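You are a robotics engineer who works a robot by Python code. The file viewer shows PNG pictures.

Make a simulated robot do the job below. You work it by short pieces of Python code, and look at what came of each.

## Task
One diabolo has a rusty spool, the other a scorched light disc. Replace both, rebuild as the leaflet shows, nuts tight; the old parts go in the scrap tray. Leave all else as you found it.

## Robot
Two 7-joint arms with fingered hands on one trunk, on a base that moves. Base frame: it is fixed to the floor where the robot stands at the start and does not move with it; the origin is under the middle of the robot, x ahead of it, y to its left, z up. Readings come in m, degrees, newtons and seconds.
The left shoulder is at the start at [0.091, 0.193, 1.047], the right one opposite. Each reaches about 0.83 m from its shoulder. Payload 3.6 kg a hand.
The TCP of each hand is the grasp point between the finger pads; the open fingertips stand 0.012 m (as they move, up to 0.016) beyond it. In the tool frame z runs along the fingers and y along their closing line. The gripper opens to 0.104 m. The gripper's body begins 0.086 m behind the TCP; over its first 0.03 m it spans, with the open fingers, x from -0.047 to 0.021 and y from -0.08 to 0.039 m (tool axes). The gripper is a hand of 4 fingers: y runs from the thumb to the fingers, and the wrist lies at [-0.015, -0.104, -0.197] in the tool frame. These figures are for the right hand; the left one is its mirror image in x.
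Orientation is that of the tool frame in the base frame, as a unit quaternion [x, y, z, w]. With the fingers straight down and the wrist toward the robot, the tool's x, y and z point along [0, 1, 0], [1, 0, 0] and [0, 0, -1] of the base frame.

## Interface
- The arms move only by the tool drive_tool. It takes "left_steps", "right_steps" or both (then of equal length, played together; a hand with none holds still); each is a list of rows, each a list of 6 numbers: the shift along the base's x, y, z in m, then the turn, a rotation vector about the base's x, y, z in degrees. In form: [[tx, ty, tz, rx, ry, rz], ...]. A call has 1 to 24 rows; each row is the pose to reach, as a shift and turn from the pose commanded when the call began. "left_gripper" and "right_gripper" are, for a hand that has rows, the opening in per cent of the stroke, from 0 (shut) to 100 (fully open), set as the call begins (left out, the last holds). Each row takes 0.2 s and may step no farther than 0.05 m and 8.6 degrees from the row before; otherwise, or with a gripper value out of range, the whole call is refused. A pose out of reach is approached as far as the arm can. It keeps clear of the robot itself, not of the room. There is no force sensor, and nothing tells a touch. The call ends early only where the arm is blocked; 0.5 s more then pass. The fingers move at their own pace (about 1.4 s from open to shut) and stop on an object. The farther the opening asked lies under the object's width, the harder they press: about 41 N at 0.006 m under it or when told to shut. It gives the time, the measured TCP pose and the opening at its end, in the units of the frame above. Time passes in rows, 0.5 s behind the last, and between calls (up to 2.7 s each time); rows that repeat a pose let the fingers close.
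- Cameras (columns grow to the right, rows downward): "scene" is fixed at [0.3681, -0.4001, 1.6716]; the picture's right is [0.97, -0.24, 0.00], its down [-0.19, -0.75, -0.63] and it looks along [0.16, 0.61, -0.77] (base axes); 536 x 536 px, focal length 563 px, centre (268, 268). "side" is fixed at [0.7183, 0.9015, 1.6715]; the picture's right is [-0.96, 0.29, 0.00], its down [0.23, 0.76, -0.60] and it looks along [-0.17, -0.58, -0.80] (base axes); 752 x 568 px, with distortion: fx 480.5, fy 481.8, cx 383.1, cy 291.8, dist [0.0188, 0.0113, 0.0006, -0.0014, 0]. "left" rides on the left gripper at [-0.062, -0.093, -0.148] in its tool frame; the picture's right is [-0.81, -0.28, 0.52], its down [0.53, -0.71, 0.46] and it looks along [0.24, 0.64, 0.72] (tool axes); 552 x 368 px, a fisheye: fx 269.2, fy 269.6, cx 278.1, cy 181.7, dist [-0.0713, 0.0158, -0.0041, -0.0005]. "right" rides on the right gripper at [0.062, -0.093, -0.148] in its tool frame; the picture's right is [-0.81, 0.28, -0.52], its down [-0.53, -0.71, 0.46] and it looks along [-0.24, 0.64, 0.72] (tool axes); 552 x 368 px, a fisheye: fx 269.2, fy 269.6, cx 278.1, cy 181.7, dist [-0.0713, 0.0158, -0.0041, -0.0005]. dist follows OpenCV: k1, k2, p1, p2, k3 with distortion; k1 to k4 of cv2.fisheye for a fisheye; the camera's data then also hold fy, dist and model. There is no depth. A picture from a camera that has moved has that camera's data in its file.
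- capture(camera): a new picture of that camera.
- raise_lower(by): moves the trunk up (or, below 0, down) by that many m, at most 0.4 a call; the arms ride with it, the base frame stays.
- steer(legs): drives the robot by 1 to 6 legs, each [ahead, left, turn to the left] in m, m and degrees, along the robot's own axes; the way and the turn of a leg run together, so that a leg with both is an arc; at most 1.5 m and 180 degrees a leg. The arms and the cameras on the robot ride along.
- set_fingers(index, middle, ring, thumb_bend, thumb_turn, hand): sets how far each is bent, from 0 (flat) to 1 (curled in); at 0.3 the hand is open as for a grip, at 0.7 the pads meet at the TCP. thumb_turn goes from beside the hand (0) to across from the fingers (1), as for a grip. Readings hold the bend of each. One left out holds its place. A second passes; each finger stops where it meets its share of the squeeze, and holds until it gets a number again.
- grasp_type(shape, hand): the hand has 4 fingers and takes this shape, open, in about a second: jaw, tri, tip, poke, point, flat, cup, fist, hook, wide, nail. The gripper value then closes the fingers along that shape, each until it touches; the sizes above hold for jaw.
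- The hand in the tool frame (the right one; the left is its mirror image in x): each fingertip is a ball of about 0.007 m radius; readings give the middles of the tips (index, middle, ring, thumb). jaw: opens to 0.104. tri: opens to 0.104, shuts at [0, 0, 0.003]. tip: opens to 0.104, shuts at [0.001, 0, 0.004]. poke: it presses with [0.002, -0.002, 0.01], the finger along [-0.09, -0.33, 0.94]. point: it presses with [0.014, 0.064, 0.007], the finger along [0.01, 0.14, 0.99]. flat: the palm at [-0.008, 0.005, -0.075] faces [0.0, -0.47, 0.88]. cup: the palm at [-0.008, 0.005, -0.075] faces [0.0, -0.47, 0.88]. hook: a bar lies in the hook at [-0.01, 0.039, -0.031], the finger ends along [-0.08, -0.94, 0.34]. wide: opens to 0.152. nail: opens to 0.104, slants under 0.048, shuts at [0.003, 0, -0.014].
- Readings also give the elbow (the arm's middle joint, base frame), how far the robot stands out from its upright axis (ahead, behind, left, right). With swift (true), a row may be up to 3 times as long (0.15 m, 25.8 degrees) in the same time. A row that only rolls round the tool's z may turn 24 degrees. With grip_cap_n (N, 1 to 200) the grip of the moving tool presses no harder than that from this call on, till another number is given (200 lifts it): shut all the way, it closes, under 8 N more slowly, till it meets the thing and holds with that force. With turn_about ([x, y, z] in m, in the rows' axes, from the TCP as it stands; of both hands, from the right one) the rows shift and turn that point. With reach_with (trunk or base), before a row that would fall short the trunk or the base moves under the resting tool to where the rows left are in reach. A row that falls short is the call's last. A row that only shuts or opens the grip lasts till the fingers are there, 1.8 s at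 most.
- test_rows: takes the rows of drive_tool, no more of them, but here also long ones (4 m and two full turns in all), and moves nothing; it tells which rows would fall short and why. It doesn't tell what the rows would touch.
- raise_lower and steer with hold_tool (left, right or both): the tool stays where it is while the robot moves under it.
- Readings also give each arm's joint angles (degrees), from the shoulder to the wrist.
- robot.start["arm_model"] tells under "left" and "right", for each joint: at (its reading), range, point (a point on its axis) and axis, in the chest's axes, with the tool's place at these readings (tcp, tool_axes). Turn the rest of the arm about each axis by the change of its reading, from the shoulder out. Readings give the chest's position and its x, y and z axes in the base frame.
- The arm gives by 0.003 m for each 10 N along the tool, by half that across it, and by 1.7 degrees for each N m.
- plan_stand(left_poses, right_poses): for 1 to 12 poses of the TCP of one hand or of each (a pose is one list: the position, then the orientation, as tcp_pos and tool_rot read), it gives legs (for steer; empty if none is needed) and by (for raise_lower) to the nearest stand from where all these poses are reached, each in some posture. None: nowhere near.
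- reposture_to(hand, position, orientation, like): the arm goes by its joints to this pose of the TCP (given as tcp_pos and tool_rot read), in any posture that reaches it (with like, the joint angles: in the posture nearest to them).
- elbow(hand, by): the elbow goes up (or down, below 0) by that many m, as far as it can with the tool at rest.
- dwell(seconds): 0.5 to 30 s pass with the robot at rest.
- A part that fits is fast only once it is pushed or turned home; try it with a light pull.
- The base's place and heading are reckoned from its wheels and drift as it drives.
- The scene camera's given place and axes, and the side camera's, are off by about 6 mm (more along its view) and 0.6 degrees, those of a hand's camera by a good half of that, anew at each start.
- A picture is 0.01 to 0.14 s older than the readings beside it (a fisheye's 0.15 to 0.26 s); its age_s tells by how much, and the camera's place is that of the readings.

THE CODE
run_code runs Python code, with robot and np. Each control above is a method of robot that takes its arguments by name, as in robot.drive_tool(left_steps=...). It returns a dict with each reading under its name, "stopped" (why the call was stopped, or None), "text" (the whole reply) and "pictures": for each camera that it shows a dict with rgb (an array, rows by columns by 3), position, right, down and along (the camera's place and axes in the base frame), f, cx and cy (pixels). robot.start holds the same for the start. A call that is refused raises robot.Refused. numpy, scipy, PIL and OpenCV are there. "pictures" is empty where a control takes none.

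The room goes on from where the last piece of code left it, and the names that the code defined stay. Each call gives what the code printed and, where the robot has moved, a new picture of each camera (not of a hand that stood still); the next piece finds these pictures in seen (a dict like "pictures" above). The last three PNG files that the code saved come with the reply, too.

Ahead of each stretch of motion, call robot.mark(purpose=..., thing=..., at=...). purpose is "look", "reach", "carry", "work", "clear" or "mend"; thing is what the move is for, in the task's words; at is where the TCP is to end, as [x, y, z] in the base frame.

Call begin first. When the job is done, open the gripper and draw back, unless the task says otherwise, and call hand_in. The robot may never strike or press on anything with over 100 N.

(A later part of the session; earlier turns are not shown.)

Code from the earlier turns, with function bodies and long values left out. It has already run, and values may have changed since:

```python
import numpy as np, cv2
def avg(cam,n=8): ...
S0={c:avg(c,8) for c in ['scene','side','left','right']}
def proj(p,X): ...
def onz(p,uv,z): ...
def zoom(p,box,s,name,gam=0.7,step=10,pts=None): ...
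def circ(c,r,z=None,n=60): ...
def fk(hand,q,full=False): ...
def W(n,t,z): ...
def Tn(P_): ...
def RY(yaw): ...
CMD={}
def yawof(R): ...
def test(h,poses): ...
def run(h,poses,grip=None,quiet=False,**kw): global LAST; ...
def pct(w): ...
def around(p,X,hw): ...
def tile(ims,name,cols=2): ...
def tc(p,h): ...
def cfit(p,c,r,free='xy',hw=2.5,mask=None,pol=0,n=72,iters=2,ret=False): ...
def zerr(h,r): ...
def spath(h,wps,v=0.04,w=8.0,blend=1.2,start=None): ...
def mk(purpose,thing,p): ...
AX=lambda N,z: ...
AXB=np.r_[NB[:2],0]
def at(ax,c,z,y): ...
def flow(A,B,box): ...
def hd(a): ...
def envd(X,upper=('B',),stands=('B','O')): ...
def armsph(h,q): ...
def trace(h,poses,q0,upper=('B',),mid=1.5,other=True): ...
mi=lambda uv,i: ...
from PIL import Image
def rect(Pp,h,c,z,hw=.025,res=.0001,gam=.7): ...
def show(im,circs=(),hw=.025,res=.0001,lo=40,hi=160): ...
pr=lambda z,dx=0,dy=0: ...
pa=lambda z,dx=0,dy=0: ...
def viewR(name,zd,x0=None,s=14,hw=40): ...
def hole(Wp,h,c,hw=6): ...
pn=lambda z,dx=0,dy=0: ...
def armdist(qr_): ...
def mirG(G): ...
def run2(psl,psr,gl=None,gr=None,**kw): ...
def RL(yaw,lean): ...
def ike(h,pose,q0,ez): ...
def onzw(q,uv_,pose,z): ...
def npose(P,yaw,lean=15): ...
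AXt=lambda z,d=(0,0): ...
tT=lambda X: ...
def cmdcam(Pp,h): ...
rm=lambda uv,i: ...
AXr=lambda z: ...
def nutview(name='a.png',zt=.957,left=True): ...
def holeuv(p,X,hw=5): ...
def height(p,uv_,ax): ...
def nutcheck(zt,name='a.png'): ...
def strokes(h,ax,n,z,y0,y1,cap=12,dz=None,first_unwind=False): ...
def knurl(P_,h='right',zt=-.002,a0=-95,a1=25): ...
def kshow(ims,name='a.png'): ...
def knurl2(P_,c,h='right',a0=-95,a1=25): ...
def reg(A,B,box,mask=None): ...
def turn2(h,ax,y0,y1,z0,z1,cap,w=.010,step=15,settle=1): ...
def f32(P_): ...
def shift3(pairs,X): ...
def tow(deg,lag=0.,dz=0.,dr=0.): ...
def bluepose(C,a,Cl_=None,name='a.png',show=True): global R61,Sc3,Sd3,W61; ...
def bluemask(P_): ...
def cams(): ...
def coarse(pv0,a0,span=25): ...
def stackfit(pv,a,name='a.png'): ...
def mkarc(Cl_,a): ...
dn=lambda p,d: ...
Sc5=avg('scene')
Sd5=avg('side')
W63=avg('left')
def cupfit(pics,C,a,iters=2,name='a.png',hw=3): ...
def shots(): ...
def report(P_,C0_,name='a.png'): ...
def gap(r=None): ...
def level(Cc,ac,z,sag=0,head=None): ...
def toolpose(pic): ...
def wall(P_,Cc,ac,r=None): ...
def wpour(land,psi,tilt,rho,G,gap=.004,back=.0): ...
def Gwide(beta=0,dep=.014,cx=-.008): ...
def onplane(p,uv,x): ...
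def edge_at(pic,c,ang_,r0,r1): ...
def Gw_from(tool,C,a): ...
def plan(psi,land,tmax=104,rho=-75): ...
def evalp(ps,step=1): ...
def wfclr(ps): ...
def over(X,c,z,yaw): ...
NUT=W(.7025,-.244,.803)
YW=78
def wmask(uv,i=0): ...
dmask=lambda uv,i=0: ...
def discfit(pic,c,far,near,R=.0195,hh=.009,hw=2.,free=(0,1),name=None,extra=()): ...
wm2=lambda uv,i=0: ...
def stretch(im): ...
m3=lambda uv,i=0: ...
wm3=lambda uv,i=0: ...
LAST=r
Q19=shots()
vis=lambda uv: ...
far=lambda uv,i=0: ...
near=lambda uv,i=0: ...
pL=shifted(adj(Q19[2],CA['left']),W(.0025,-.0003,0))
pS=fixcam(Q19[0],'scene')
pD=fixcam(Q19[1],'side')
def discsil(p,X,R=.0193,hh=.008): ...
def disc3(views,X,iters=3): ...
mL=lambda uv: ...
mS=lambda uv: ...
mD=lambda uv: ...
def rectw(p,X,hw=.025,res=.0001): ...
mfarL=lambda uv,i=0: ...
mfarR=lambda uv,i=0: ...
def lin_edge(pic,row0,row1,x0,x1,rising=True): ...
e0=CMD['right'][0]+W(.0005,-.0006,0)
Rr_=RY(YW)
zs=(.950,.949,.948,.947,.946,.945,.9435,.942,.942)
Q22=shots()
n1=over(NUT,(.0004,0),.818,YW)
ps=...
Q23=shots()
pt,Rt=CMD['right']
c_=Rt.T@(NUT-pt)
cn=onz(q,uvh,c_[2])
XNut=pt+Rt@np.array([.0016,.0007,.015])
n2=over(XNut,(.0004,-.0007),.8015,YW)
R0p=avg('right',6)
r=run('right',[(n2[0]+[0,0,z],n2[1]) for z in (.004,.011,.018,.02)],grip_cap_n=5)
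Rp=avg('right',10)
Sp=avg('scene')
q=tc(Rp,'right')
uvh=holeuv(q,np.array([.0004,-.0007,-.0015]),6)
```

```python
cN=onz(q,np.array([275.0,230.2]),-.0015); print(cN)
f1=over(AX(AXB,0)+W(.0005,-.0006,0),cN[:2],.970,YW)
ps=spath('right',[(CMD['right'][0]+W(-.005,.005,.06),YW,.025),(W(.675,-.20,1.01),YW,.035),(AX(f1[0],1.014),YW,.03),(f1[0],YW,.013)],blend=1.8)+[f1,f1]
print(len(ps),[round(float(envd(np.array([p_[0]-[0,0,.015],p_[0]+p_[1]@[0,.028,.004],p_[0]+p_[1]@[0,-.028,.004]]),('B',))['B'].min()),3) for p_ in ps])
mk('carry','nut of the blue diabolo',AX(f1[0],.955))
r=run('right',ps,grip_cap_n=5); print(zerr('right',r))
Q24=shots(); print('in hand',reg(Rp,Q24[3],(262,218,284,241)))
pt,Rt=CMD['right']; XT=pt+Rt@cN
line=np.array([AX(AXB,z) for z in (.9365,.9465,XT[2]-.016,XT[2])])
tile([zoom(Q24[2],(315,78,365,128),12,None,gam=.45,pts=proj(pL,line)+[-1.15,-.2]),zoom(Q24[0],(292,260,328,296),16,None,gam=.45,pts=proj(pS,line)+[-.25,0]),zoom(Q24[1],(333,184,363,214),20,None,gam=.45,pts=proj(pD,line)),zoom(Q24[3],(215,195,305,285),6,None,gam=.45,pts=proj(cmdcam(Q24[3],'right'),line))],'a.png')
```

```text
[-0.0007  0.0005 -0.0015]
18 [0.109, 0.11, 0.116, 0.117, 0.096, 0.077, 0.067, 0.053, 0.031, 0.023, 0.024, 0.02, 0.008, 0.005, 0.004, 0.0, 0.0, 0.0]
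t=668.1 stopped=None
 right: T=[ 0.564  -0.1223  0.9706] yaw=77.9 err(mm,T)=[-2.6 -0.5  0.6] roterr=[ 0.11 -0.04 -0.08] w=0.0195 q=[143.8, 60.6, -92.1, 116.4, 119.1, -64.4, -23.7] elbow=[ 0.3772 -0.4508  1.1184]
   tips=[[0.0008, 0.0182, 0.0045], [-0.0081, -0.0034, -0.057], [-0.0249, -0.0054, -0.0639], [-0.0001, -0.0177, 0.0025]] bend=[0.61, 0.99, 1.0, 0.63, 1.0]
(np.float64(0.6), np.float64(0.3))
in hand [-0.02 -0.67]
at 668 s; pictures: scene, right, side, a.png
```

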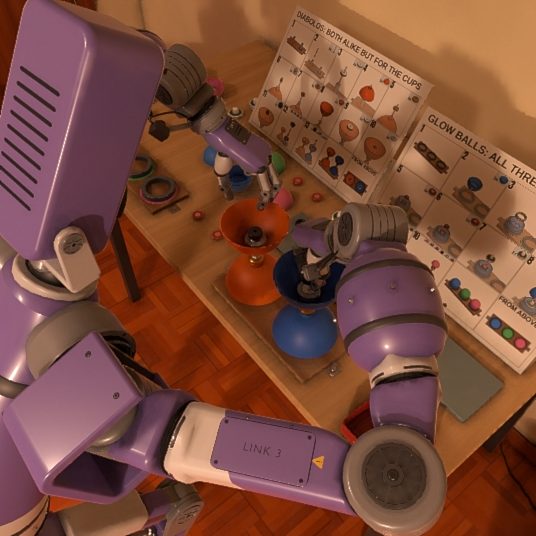

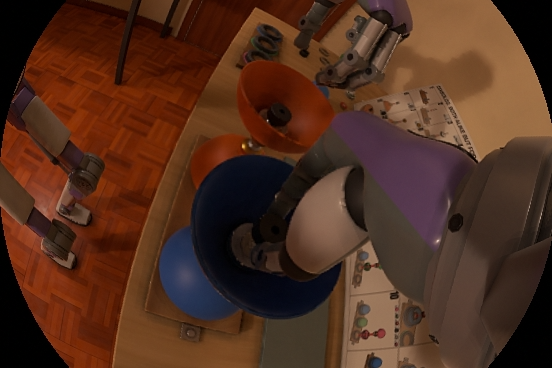

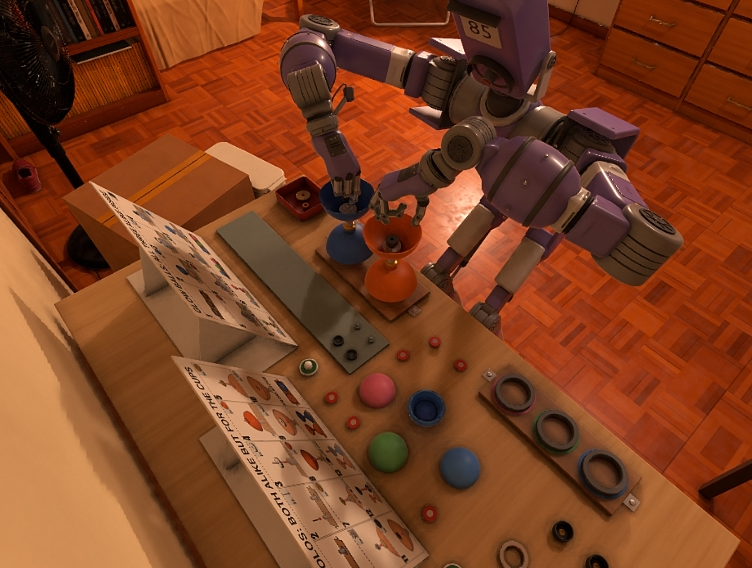

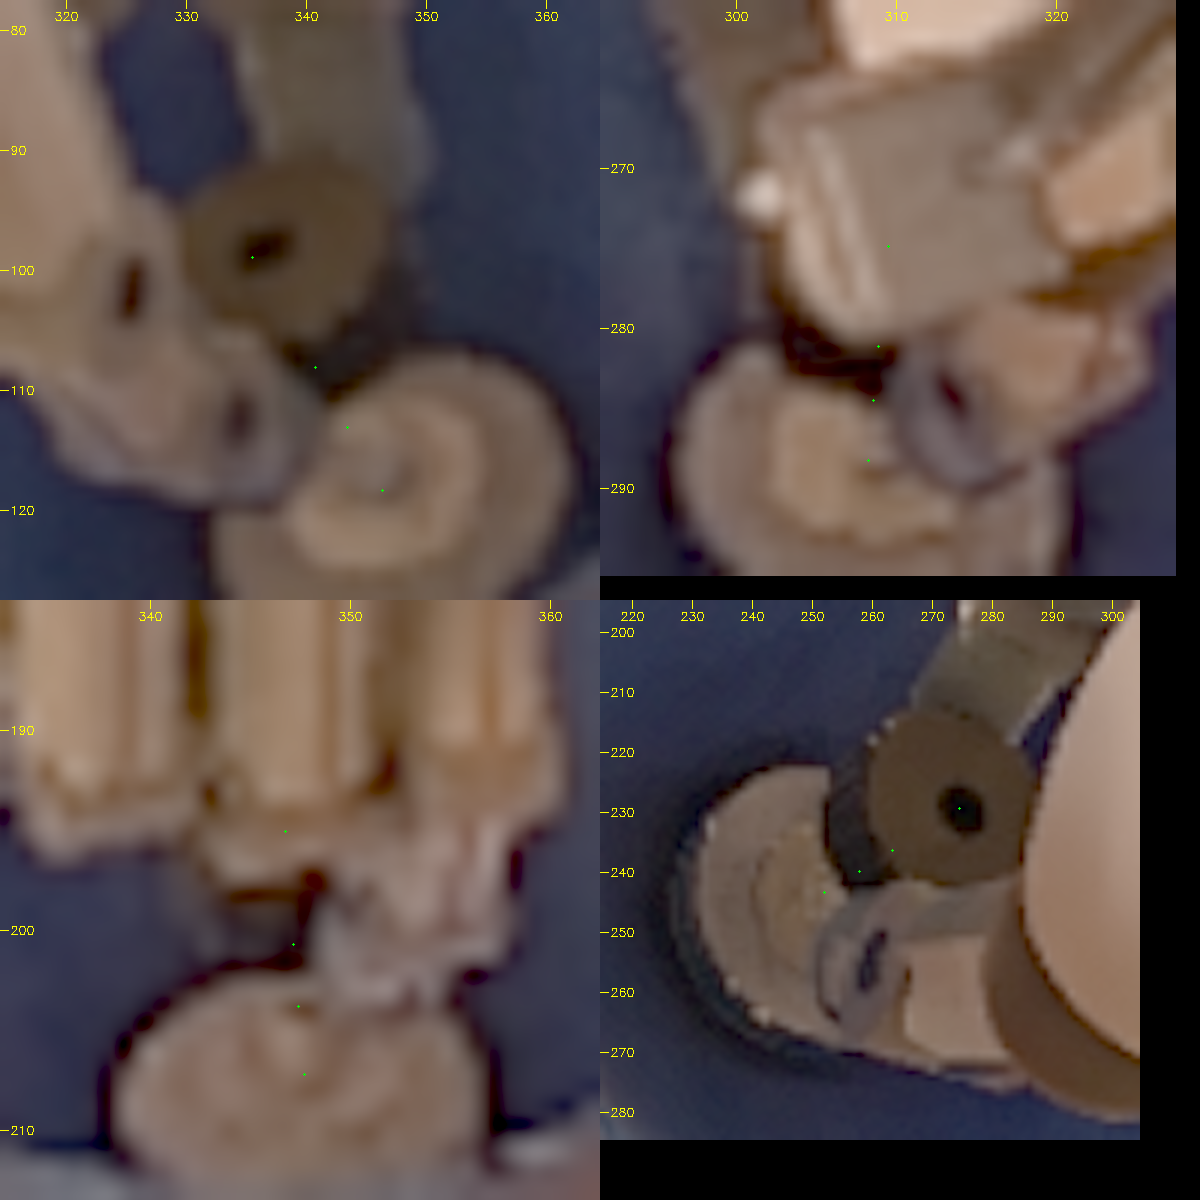

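```python
qR=cmdcam(Q24[3],'right')
uL=np.array([336.8,98.0])+[1.15,.2]; uR=np.array([274.9,229.5])
# disc as the reference in both cameras
pL4=dict(pL,rgb=Q24[2]['rgb'],f32=Q24[2]['f32']); pL3=dict(pL,rgb=Q23[2]['rgb'],f32=Q23[2]['f32'])
dL=cfit(pL3,AX(AXB,.9355)+W(.0013,0,0),.0193,'xy',hw=2,pol=-1,mask=lambda uv,i=0:uv[1]<122); print('disc L',Tn(dL[0][:3]),dL[1:])
dR=cfit(qR,AX(AXB,.9355),.0193,'xy',hw=4,pol=-1,mask=lambda uv,i=0:(uv[0]<252 and uv[1]<232) or (uv[0]<248 and uv[1]>=232)); print('disc R',Tn(dR[0][:3]),dR[1:])
wR=cfit(qR,AX(dR[0],.9355),.011,'xy',hw=2,mask=lambda uv,i=0:(uv[0]<250)); print('washer R',Tn(wR[0][:3]),wR[1:])
for z in (.970,.9715,.973): print(z,'L',Tn(onz(pL,uL,z)-AX(AXB,z))*1000,'R(cmd)',Tn(onz(qR,uR,z)-AX(AXB,z))*1000)
p,R=fk('right',LAST['right_joint angles']); pf=np.array(LAST['chest position'])+np.array(LAST['chest axes']).T@p; print('fk',Tn(pf-CMD['right'][0])*1000)
Image.fromarray(zoom(Q24[3],(215,205,295,285),10,None,gam=.45,pts=proj(qR,np.r_[circ(dR[0][:3],.0193),circ(wR[0][:3],.011)]))).save('a.png')
```

```text
disc L [ 0.5682 -0.1205  0.9355] (0.117, 40)
disc R [ 0.5688 -0.1216  0.9355] (0.166, 32)
washer R [ 0.5682 -0.1211  0.9355] (0.223, 25)
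0.97 L [-0.5718 -2.7883  0.    ] R(cmd) [1.1524 0.6894 0.    ]
0.9715 L [-1.3659 -1.2185  0.    ] R(cmd) [ 0.3615 -0.1132  0.    ]
0.973 L [-2.16    0.3513  0.    ] R(cmd) [-0.4294 -0.9158  0.    ]
fk [-1.9763 -0.9084  0.2866]
at 668 s; pictures: a.png
```

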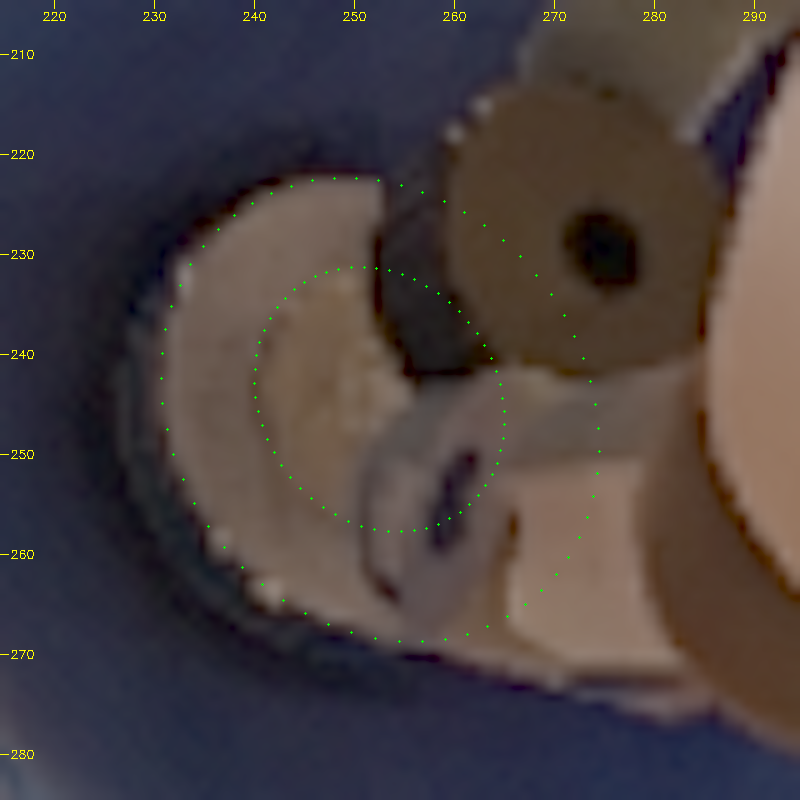

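```python
f2=CMD['right'][0]+W(.0015,.0004,0)
r=run('right',[(AX(f2,z),Rr_) for z in (.967,.964,.9615,.9595,.9575,.956,.956)],grip_cap_n=5); print(zerr('right',r))
Q25=shots(); print('in hand',reg(Q24[3],Q25[3],(262,218,284,241)),'disc',flow(Q23[2],Q25[2],(353,108,366,130)),'spool',flow(Q23[0],Q25[0],(298,307,316,317)))
pt,Rt=CMD['right']; XT=pt+Rt@cN; line=np.array([AX(AXB,z) for z in (.9365,.9465,XT[2])])
tile([zoom(Q25[2],(318,85,368,135),12,None,gam=.45,pts=proj(pL,line)+[-1.15,-.2]),zoom(Q25[3],(225,195,305,275),7,None,gam=.45)],'a.png')
```

```text
t=669.7 stopped=None
 right: T=[ 0.5672 -0.1232  0.9572] yaw=77.9 err(mm,T)=[-0.9 -1.8  1.2] roterr=[ 0.11 -0.04 -0.08] w=0.0235 q=[142.1, 60.7, -92.6, 116.9, 117.6, -62.9, -24.1] elbow=[ 0.3796 -0.4473  1.1077]
   tips=[[0.0011, 0.0174, 0.0044], [-0.0081, -0.0034, -0.057], [-0.0249, -0.0054, -0.0639], [-0.0002, -0.0177, 0.0017]] bend=[0.62, 0.99, 1.0, 0.61, 1.0]
(np.float64(1.2), np.float64(0.9))
in hand [-0.62  0.12] disc [-0.4  -0.86] spool [0.09 0.1 ]
at 670 s; pictures: scene, right, side, a.png
```

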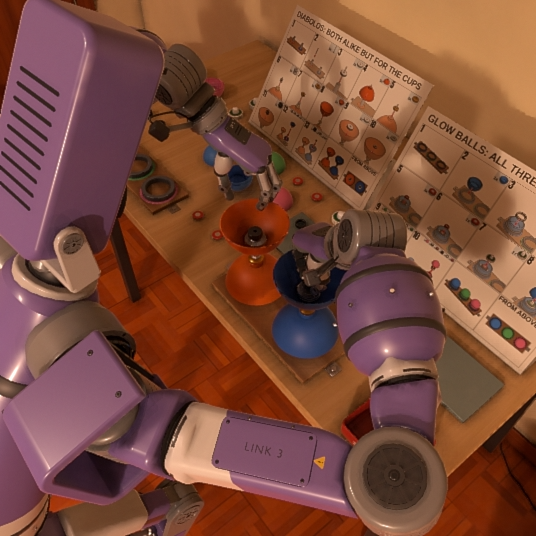

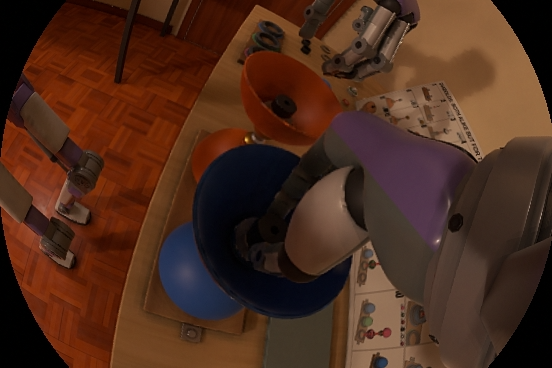

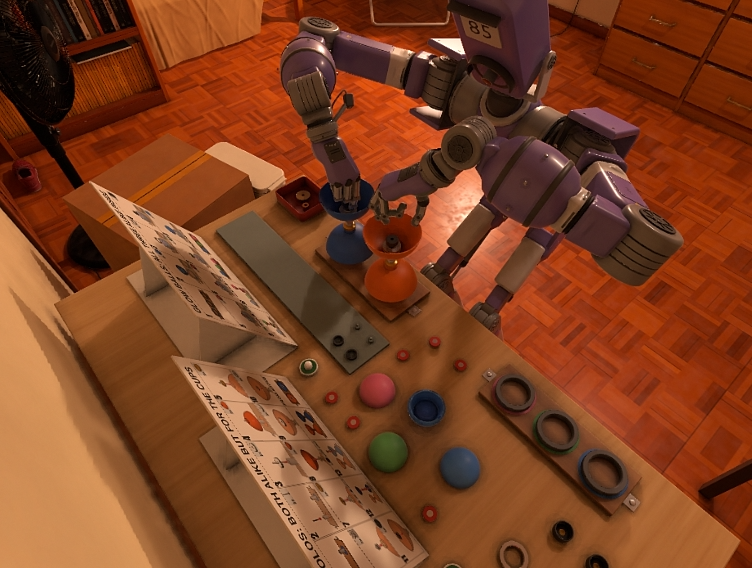

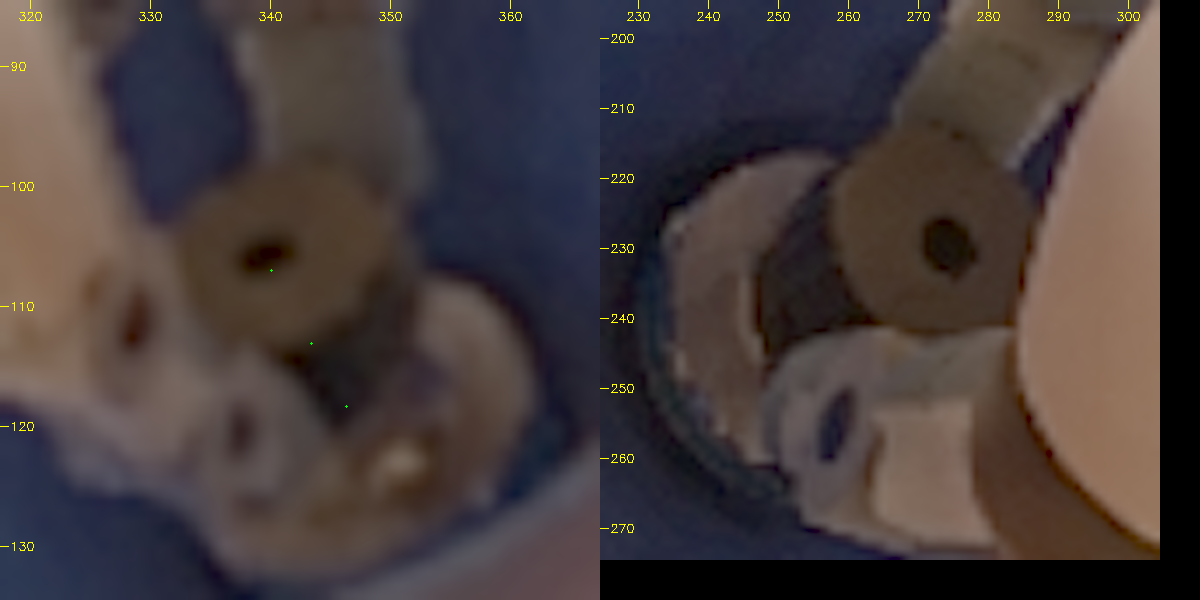

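```python
Q26=shots()
sc,sd,pl,pr=Q26
X=np.r_[f2[:2],0.952]
ims=[zoom(pl,(300,65,380,145),7,None),zoom(pr,around(pr,X,45),6,None),zoom(sc,around(sc,X,28),10,None),zoom(sd,around(sd,X,28),10,None)]
tile(ims,'a.png')
Image.fromarray(np.vstack([pl['rgb'],pr['rgb']])).save('b.png')
Image.fromarray(sc['rgb']).resize((1072,1072)).save('c.png')
```

```text
at 670 s; pictures: a.png, b.png, c.png
```

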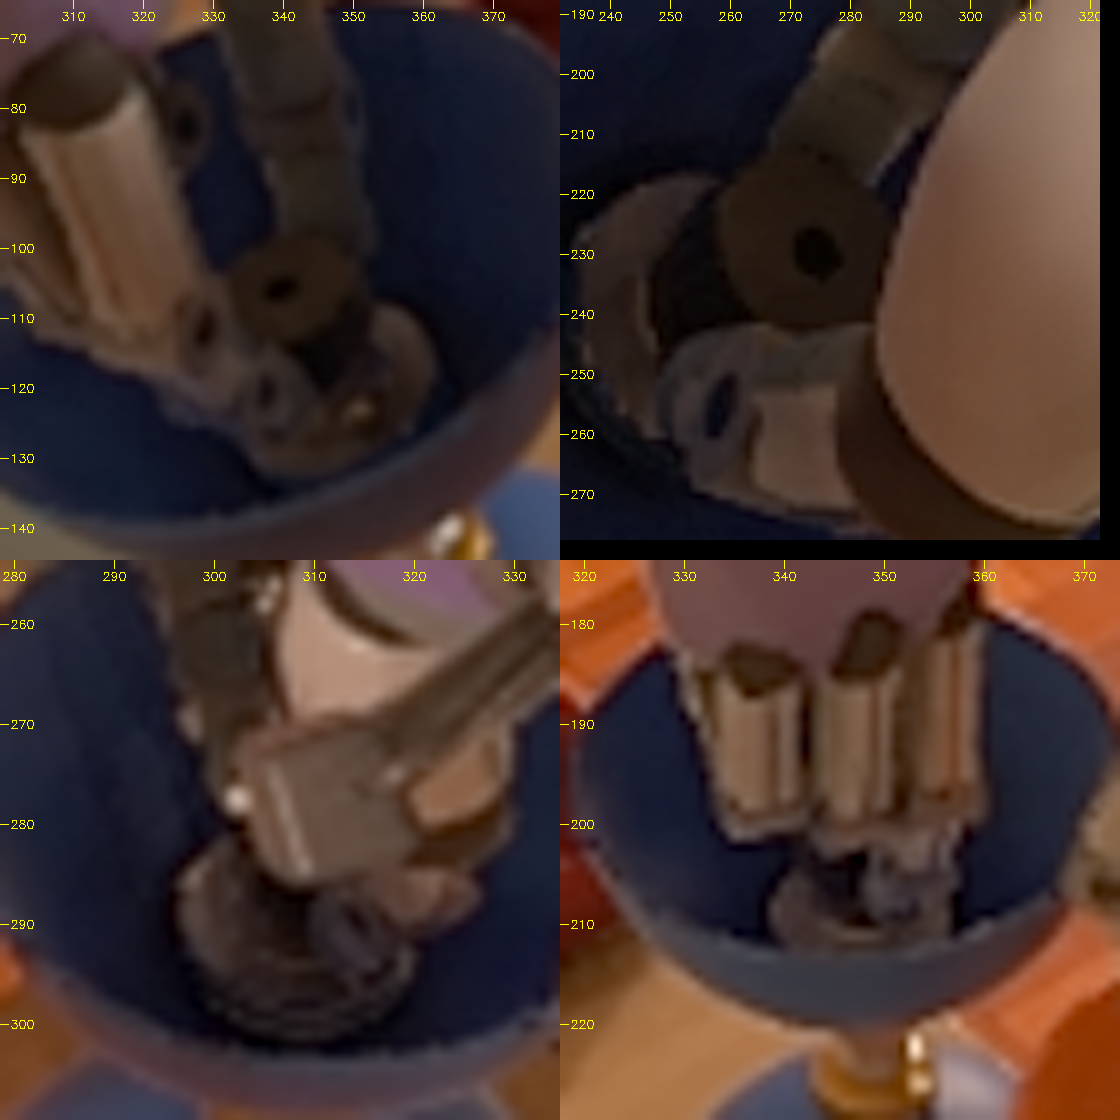

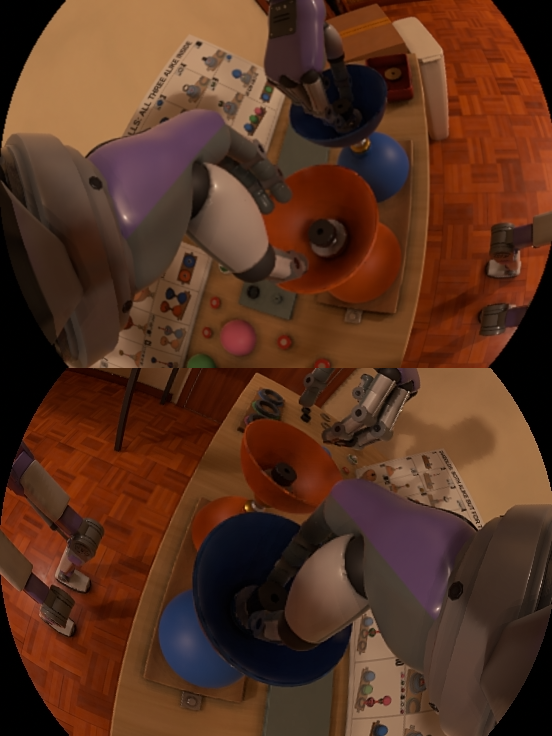

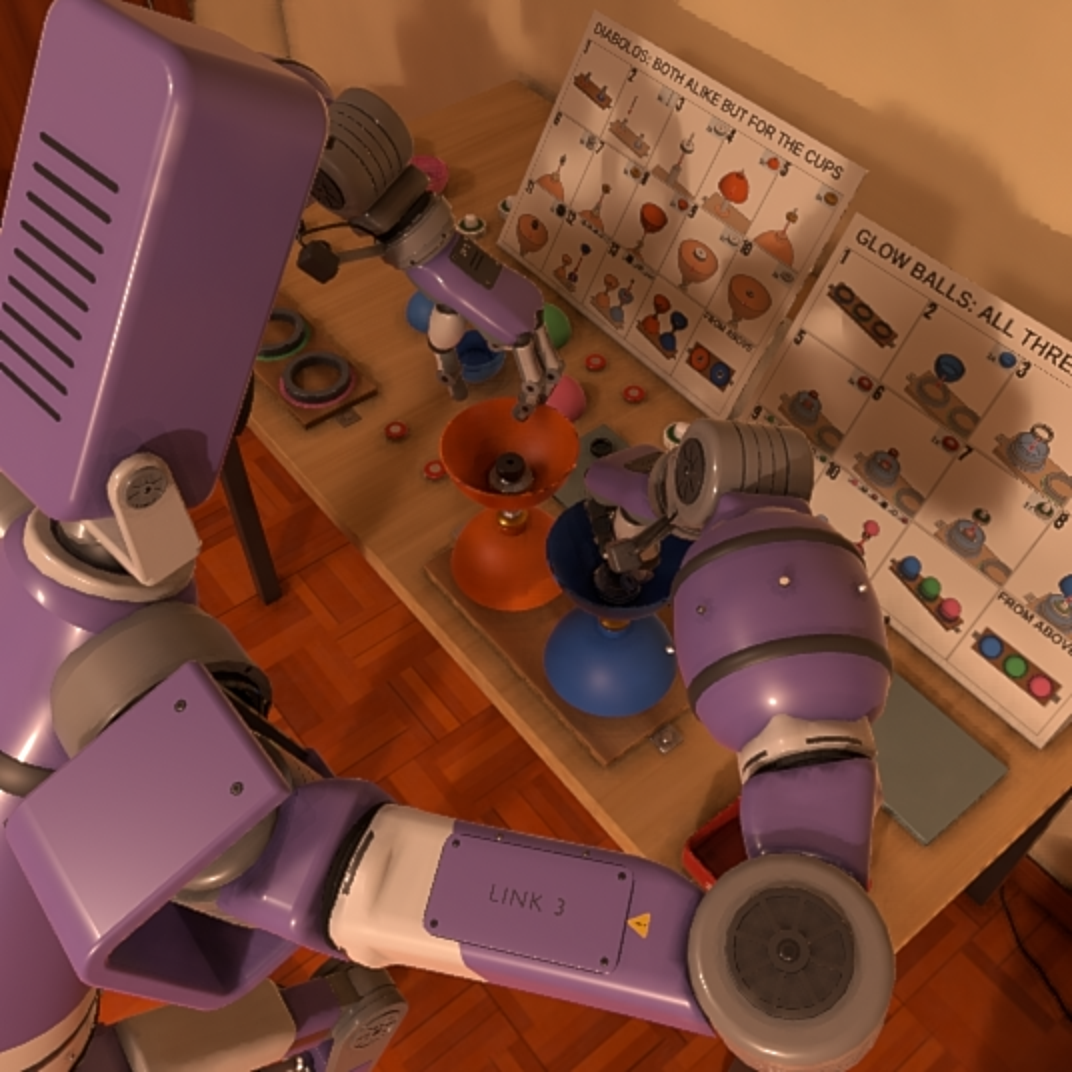

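```python
ims=[]
for nm in ('Q24','Q25','Q26'):
    if nm in globals():
        Q=globals()[nm]
        print(nm,Q[3]['position'])
        ims.append(zoom(Q[3],(236,200,300,264),6,None,gam=.45))
for nm in ('Q24','Q25','Q26'):
    if nm in globals():
        Q=globals()[nm]
        ims.append(zoom(Q[2],(312,75,376,139),6,None,gam=.45))
tile(ims,'a.png',cols=3)
print(type(S0), S0.keys() if hasattr(S0,'keys') else len(S0))
tile([zoom(S0['scene'],(250,180,350,280),6,None),zoom(sc,(250,180,350,280),6,None)],'b.png')
Image.fromarray(np.hstack([S0['side']['rgb'][:, 100:700],sd['rgb'][:,100:700]])).save('c.png')
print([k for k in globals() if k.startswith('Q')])
```

```text
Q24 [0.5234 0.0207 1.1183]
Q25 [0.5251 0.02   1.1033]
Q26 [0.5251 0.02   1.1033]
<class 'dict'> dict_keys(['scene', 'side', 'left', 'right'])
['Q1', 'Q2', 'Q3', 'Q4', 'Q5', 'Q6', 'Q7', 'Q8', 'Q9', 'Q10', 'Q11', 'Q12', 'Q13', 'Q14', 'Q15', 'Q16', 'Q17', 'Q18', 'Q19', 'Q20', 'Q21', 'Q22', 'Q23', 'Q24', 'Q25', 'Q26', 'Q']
at 670 s; pictures: a.png, b.png, c.png
```

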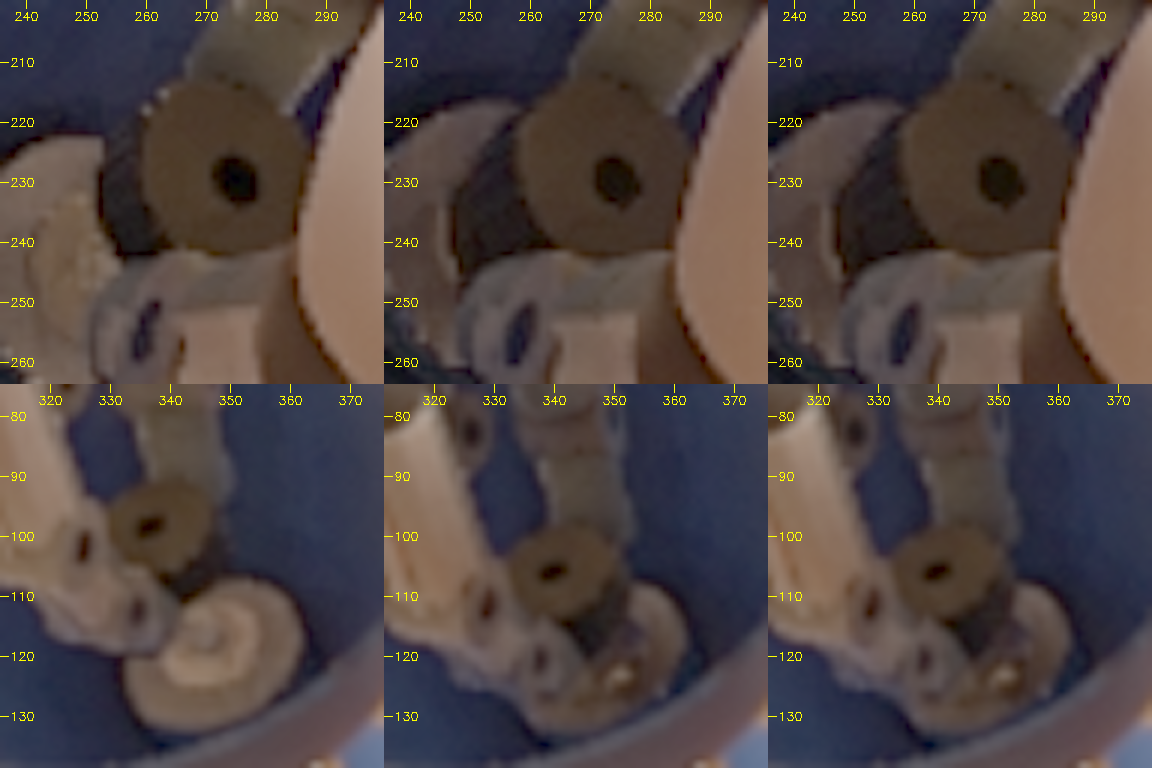

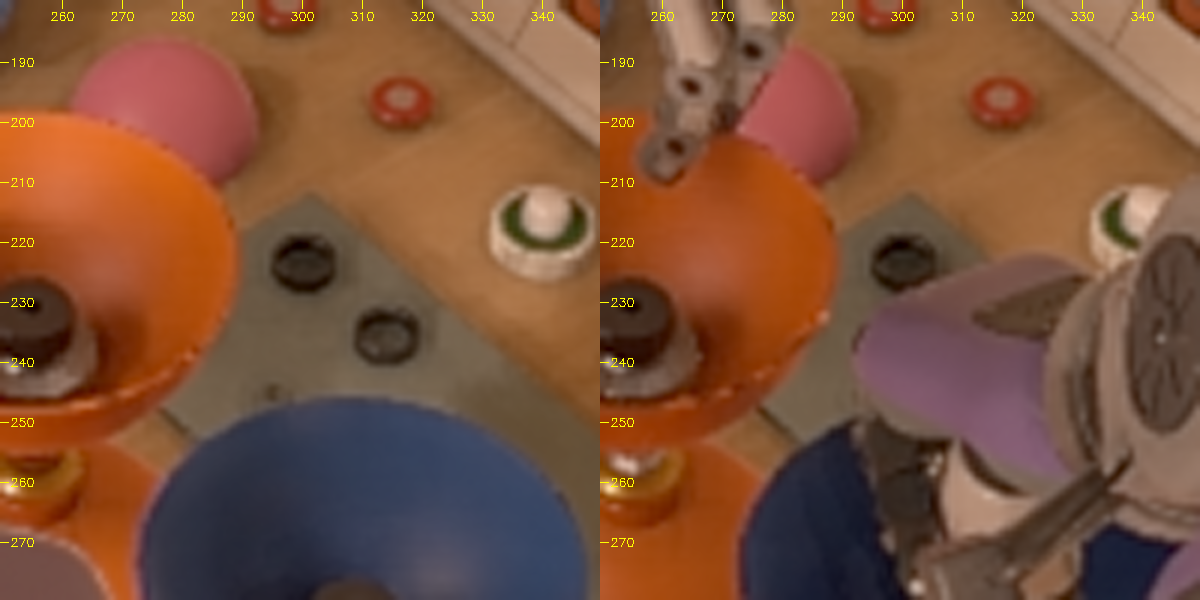

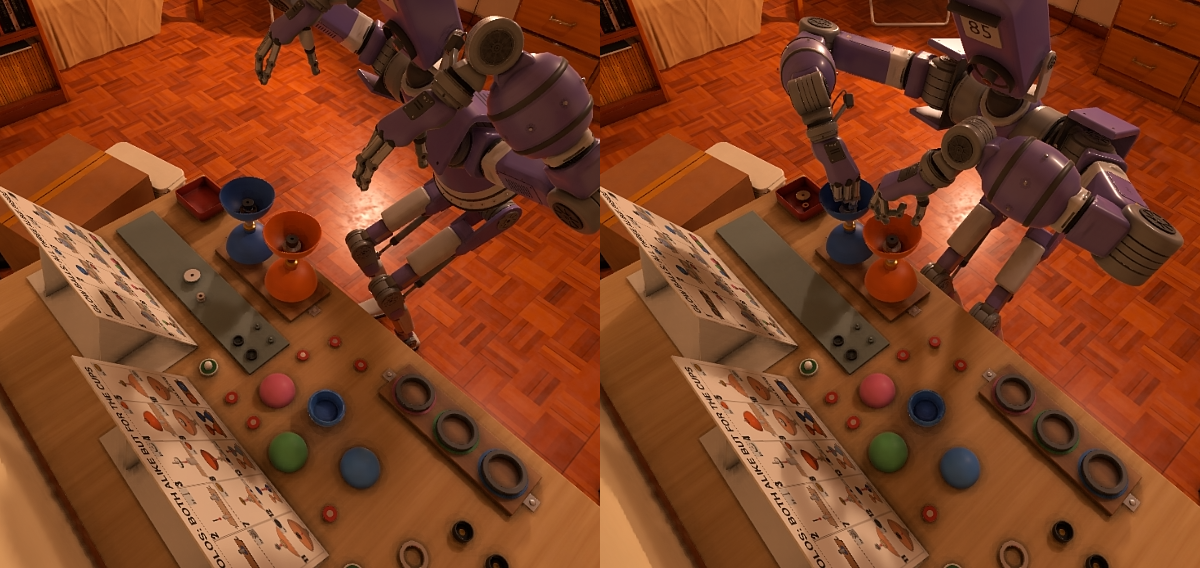

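```python
def circ(C,r,n=36,a=np.array([0,0,1.])):
    a=a/np.linalg.norm(a); e1=np.cross(a,[0,1,0]); e1/=np.linalg.norm(e1); e2=np.cross(a,e1)
    th=np.linspace(0,2*np.pi,n,endpoint=False); return C+r*(np.cos(th)[:,None]*e1+np.sin(th)[:,None]*e2)
ims=[]
for Q,z in ((Q24,0.971),(Q26,0.9585)):
    for k,box,uv0 in ((3,(236,200,300,264),None),(2,(312,75,376,139),None)):
        p=Q[k]
        uv=holeuv(p,np.r_[f2[:2],z+.0015]) if False else None
        ims.append((p,box,z))
out=[]
uvs={0:(274.8,229.8),1:(336.4,98.3),2:(274.3,229.8),3:(339.8,105.7)}
for i,(p,box,z) in enumerate(ims):
    C=onz(p,uvs[i],z+.0005 if i>1 else z+.0015)
    C=np.array(C).reshape(-1)[:3]
    pts=np.vstack([proj(p,circ(C,.0128)),proj(p,circ(C-[0,0,.011],.0128))])
    out.append(zoom(p,box,9,None,gam=.4,pts=pts)); print(Tn(C))
tile(out,'a.png')
```

```text
[ 0.5614 -0.1212  0.9725]
[ 0.5642 -0.1252  0.9725]
[ 0.5615 -0.1234  0.959 ]
[ 0.5654 -0.1264  0.959 ]
at 670 s; pictures: a.png
```

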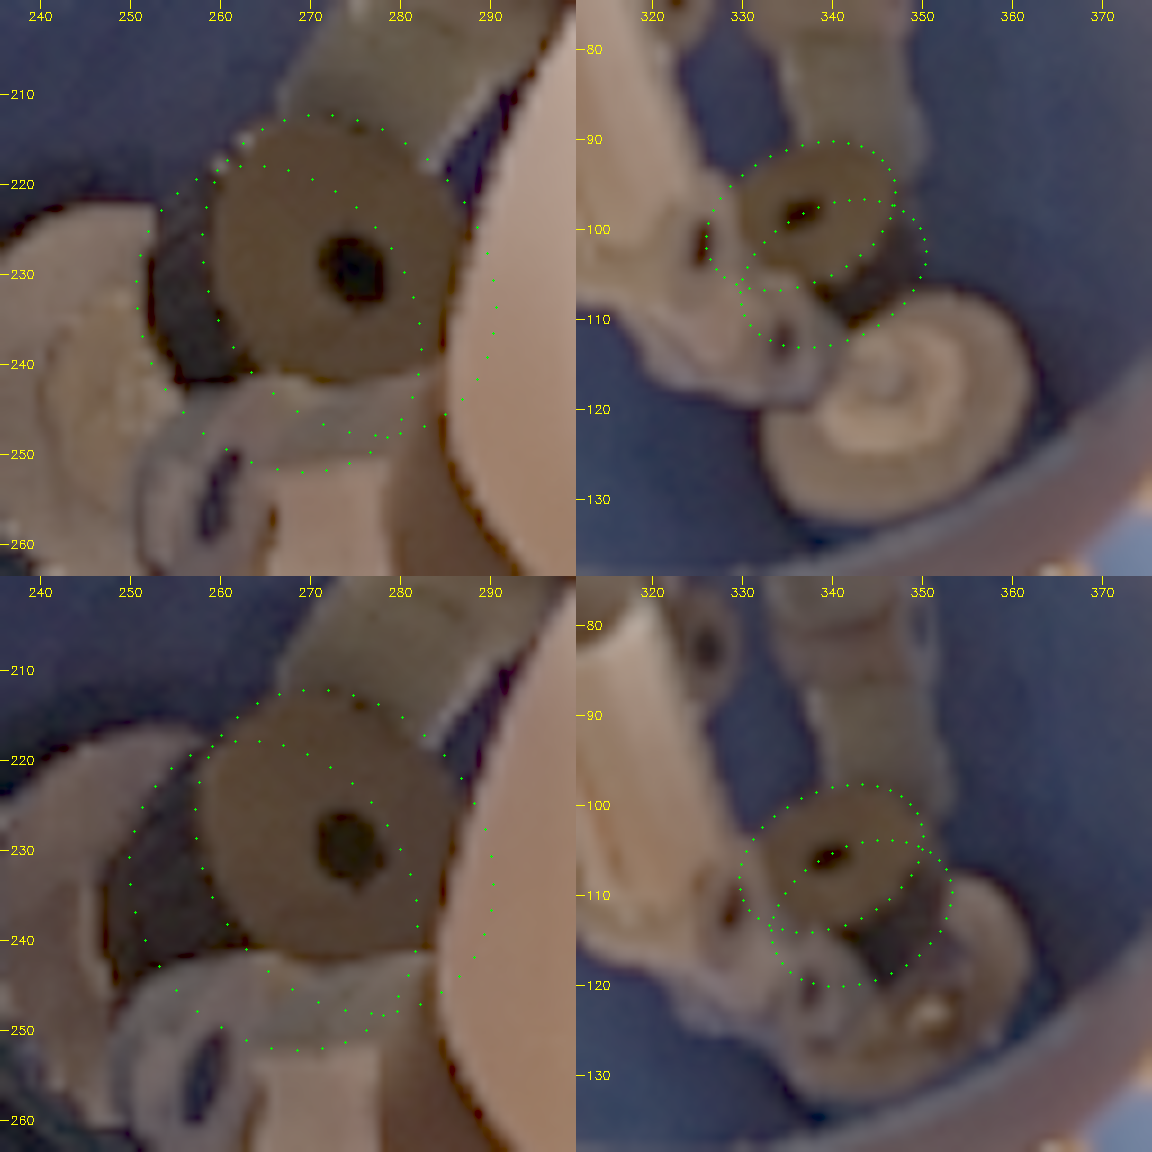

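```python
pLrest=W(0.52,0.25,1.04)
psl=spath('left',[(pLrest,-55)],v=0.04)
ax0=np.r_[(f2+RY(78)@np.r_[cN[:2],0])[:2],0]
ax1=(ax0+AXB)/2
print(Tn(ax0),Tn(ax1),Tn(AXB),len(psl))
def turnposes2(axa,axb,c,z0,z1,y0,y1,step=16):
    n=int(np.ceil(abs(y1-y0)/step))+1
    wts=np.ones(n); wts[0]=wts[-1]=.5
    f=np.cumsum(wts)/wts.sum()
    return [(np.r_[(axa+(axb-axa)*k)[:2],z0+(z1-z0)*k]-RY(y0+(y1-y0)*k)@np.r_[c,0],RY(y0+(y1-y0)*k)) for k in f]
psr=[at(ax0,cN[:2],0.9552,78),at(ax0,cN[:2],0.9545,78),at(ax0,cN[:2],0.9545,78)]+turnposes2(ax0,ax1,cN[:2],0.9545,0.9542,78,-40,14)
print(len(psr))
print(test('left',psl)); print(test('right',psr))
print(LAST.keys())
```

```text
[ 0.5689 -0.1211  0.    ] [ 0.5679 -0.121   0.    ] [ 0.5669 -0.1209  0.    ] 7
13
every row is in reach
left fingertips at the last pose, as now bent (base frame): [[0.388, 0.423, 1.036], [0.396, 0.437, 1.036], [0.375, 0.469, 1.095], [0.345, 0.458, 1.037]]
every row is in reach
right fingertips at the last pose, as now bent (base frame): [[0.583, 0.123, 0.951], [0.562, 0.12, 1.012], [0.555, 0.104, 1.019], [0.549, 0.131, 0.953]]
dict_keys(['stopped', 'text', 't', 'left_tcp_pos', 'left_tool_rot', 'left_gripper_width', 'left_shape', 'left_bend', 'left_fingertips', 'left_joint angles', 'left_elbow', 'right_tcp_pos', 'right_tool_rot', 'right_gripper_width', 'right_shape', 'right_bend', 'right_fingertips', 'right_joint angles', 'right_elbow', "right joints allow a turn about the tool's z of", 'trunk travel left (down, up)', 'robot x, y, heading', 'stands out', 'chest position', 'chest axes', 'pictures'])
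at 670 s; pictures: scene, side
```

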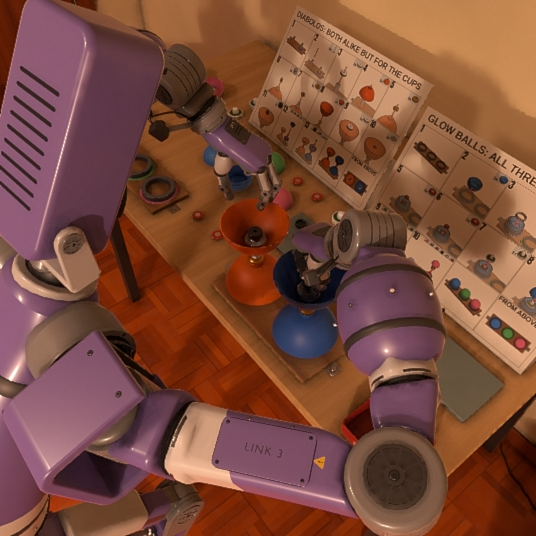

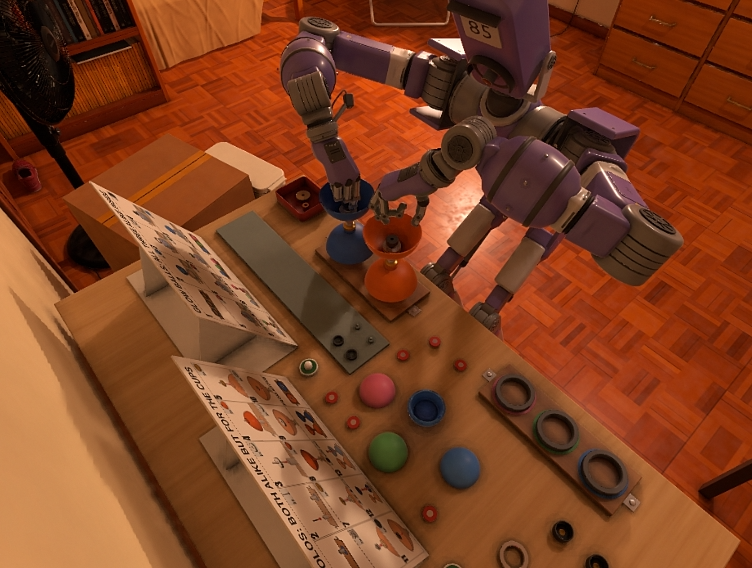

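```python
ql,e,mg,wst,qsl=trace('left',psl,LAST['left_joint angles'],upper=('O','B')); print(np.round(ql),e,mg,wst)
qr,e,mg,wst,qsr=trace('right',psr,LAST['right_joint angles'],upper=('O',),other=False); print(np.round(qr),e,mg,wst)
def armd(ql,qr):
    X,r,_,_=armsph('left',ql); Y,r2,_,_=armsph('right',qr)
    return float((np.linalg.norm(X[:,None]-Y[None],axis=2)-r[:,None]-r2[None]).min())
for i in range(len(psr)):
    print(i,round(yawof(psr[i][1])),round(armd(qsl[min(max(i-1,0),len(qsl)-1)],qsr[i]),3),np.round(qsr[i]))
```

```text
[134.  82. -63. 121. 118. -83.  -8.] 0.0 19 {'table': 0.236, 'B': 0.102, 'O': 0.049, 'leaf': 0.33, 'tray': 0.381, 'balls': 0.239, 'arm': 0.098}
[ 145.   36.  -92.  129.   81. -112.  127.] 0.0 3 {'table': 0.169, 'B': 0.015, 'O': 0.044, 'leaf': 0.239, 'tray': 0.206, 'balls': 0.336}
0 78 0.098 [140.  61. -90. 117. 117. -64. -24.]
1 78 0.098 [138.  61. -88. 117. 116. -65. -23.]
2 78 0.134 [136.  61. -86. 117. 115. -65. -23.]
3 71 0.174 [136.  62. -85. 120. 110. -64. -14.]
4 58 0.214 [137.  63. -85. 125. 101. -63.   5.]
5 45 0.254 [138.  63. -85. 129.  91. -65.  24.]
6 32 0.292 [139.  62. -85. 133.  82. -70.  43.]
7 19 0.289 [139.  59. -85. 136.  76. -78.  61.]
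8 6 0.263 [140.  54. -85. 137.  73. -87.  77.]
9 -7 0.239 [141.  49. -86. 137.  72. -96.  92.]
10 -20 0.219 [ 142.   44.  -87.  135.   74. -104.  107.]
11 -33 0.204 [ 144.   39.  -90.  131.   78. -110.  120.]
12 -40 0.199 [ 145.   36.  -92.  129.   81. -112.  127.]
at 670 s; pictures: none, as the robot has not moved
```

```python
psr=[at(ax0,cN[:2],0.9552,78),at(ax0,cN[:2],0.9545,78),at(ax0,cN[:2],0.9545,78)]+turnposes2(ax0,ax1,cN[:2],0.9545,0.9542,78,-25,13)
psr+=[psr[-1]]
mk('work','blue diabolo nut: start it on the thread',psr[-1][0])
r=run2(psl,psr,gl=100,grip_cap_n=5)
print(zerr('right',r))
Q27=shots()
sc,sd,pl,pr=Q27
X=np.r_[f2[:2],0.952]
ims=[zoom(pl,around(pl,X,25),11,None,gam=.5),zoom(pr,(230,190,310,270),7,None,gam=.45),zoom(sc,around(sc,X,28),10,None,gam=.5),zoom(sd,around(sd,X,28),10,None,gam=.5)]
tile(ims,'a.png')
```

```text
t=672.6 stopped=None
 left: T=[0.5211 0.2528 1.0405] yaw=-54.9 err(mm,T)=[1.1 2.8 0.5] roterr=[0.   0.   0.15] w=0.0952 q=[141.3, 82.2, -69.8, 120.1, 118.4, -83.1, -9.0] elbow=[0.2789 0.4967 1.0869]
   tips=[[-0.0101, 0.0586, 0.0028], [0.0083, 0.0586, 0.0035], [0.025, -0.0069, -0.0548], [-0.0003, -0.06, 0.0014]] bend=[0.32, 0.3, 0.95, 0.34, 0.98]
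 right: T=[ 0.568  -0.1205  0.9544] yaw=-25.1 err(mm,T)=[ 0.2 -0.3  0.2] roterr=[ 0.19 -0.18 -0.09] w=0.0215 q=[151.7, 41.7, -96.6, 133.5, 78.4, -100.1, 113.0] elbow=[ 0.4345 -0.3826  1.168 ]
   tips=[[0.0011, 0.0174, 0.0044], [-0.0081, -0.0034, -0.057], [-0.0249, -0.0054, -0.0639], [0.0009, -0.0187, 0.0024]] bend=[0.62, 0.99, 1.0, 0.62, 1.0]
(np.float64(0.2), np.float64(1.0))
at 691 s; pictures: scene, right, left, side, a.png
```

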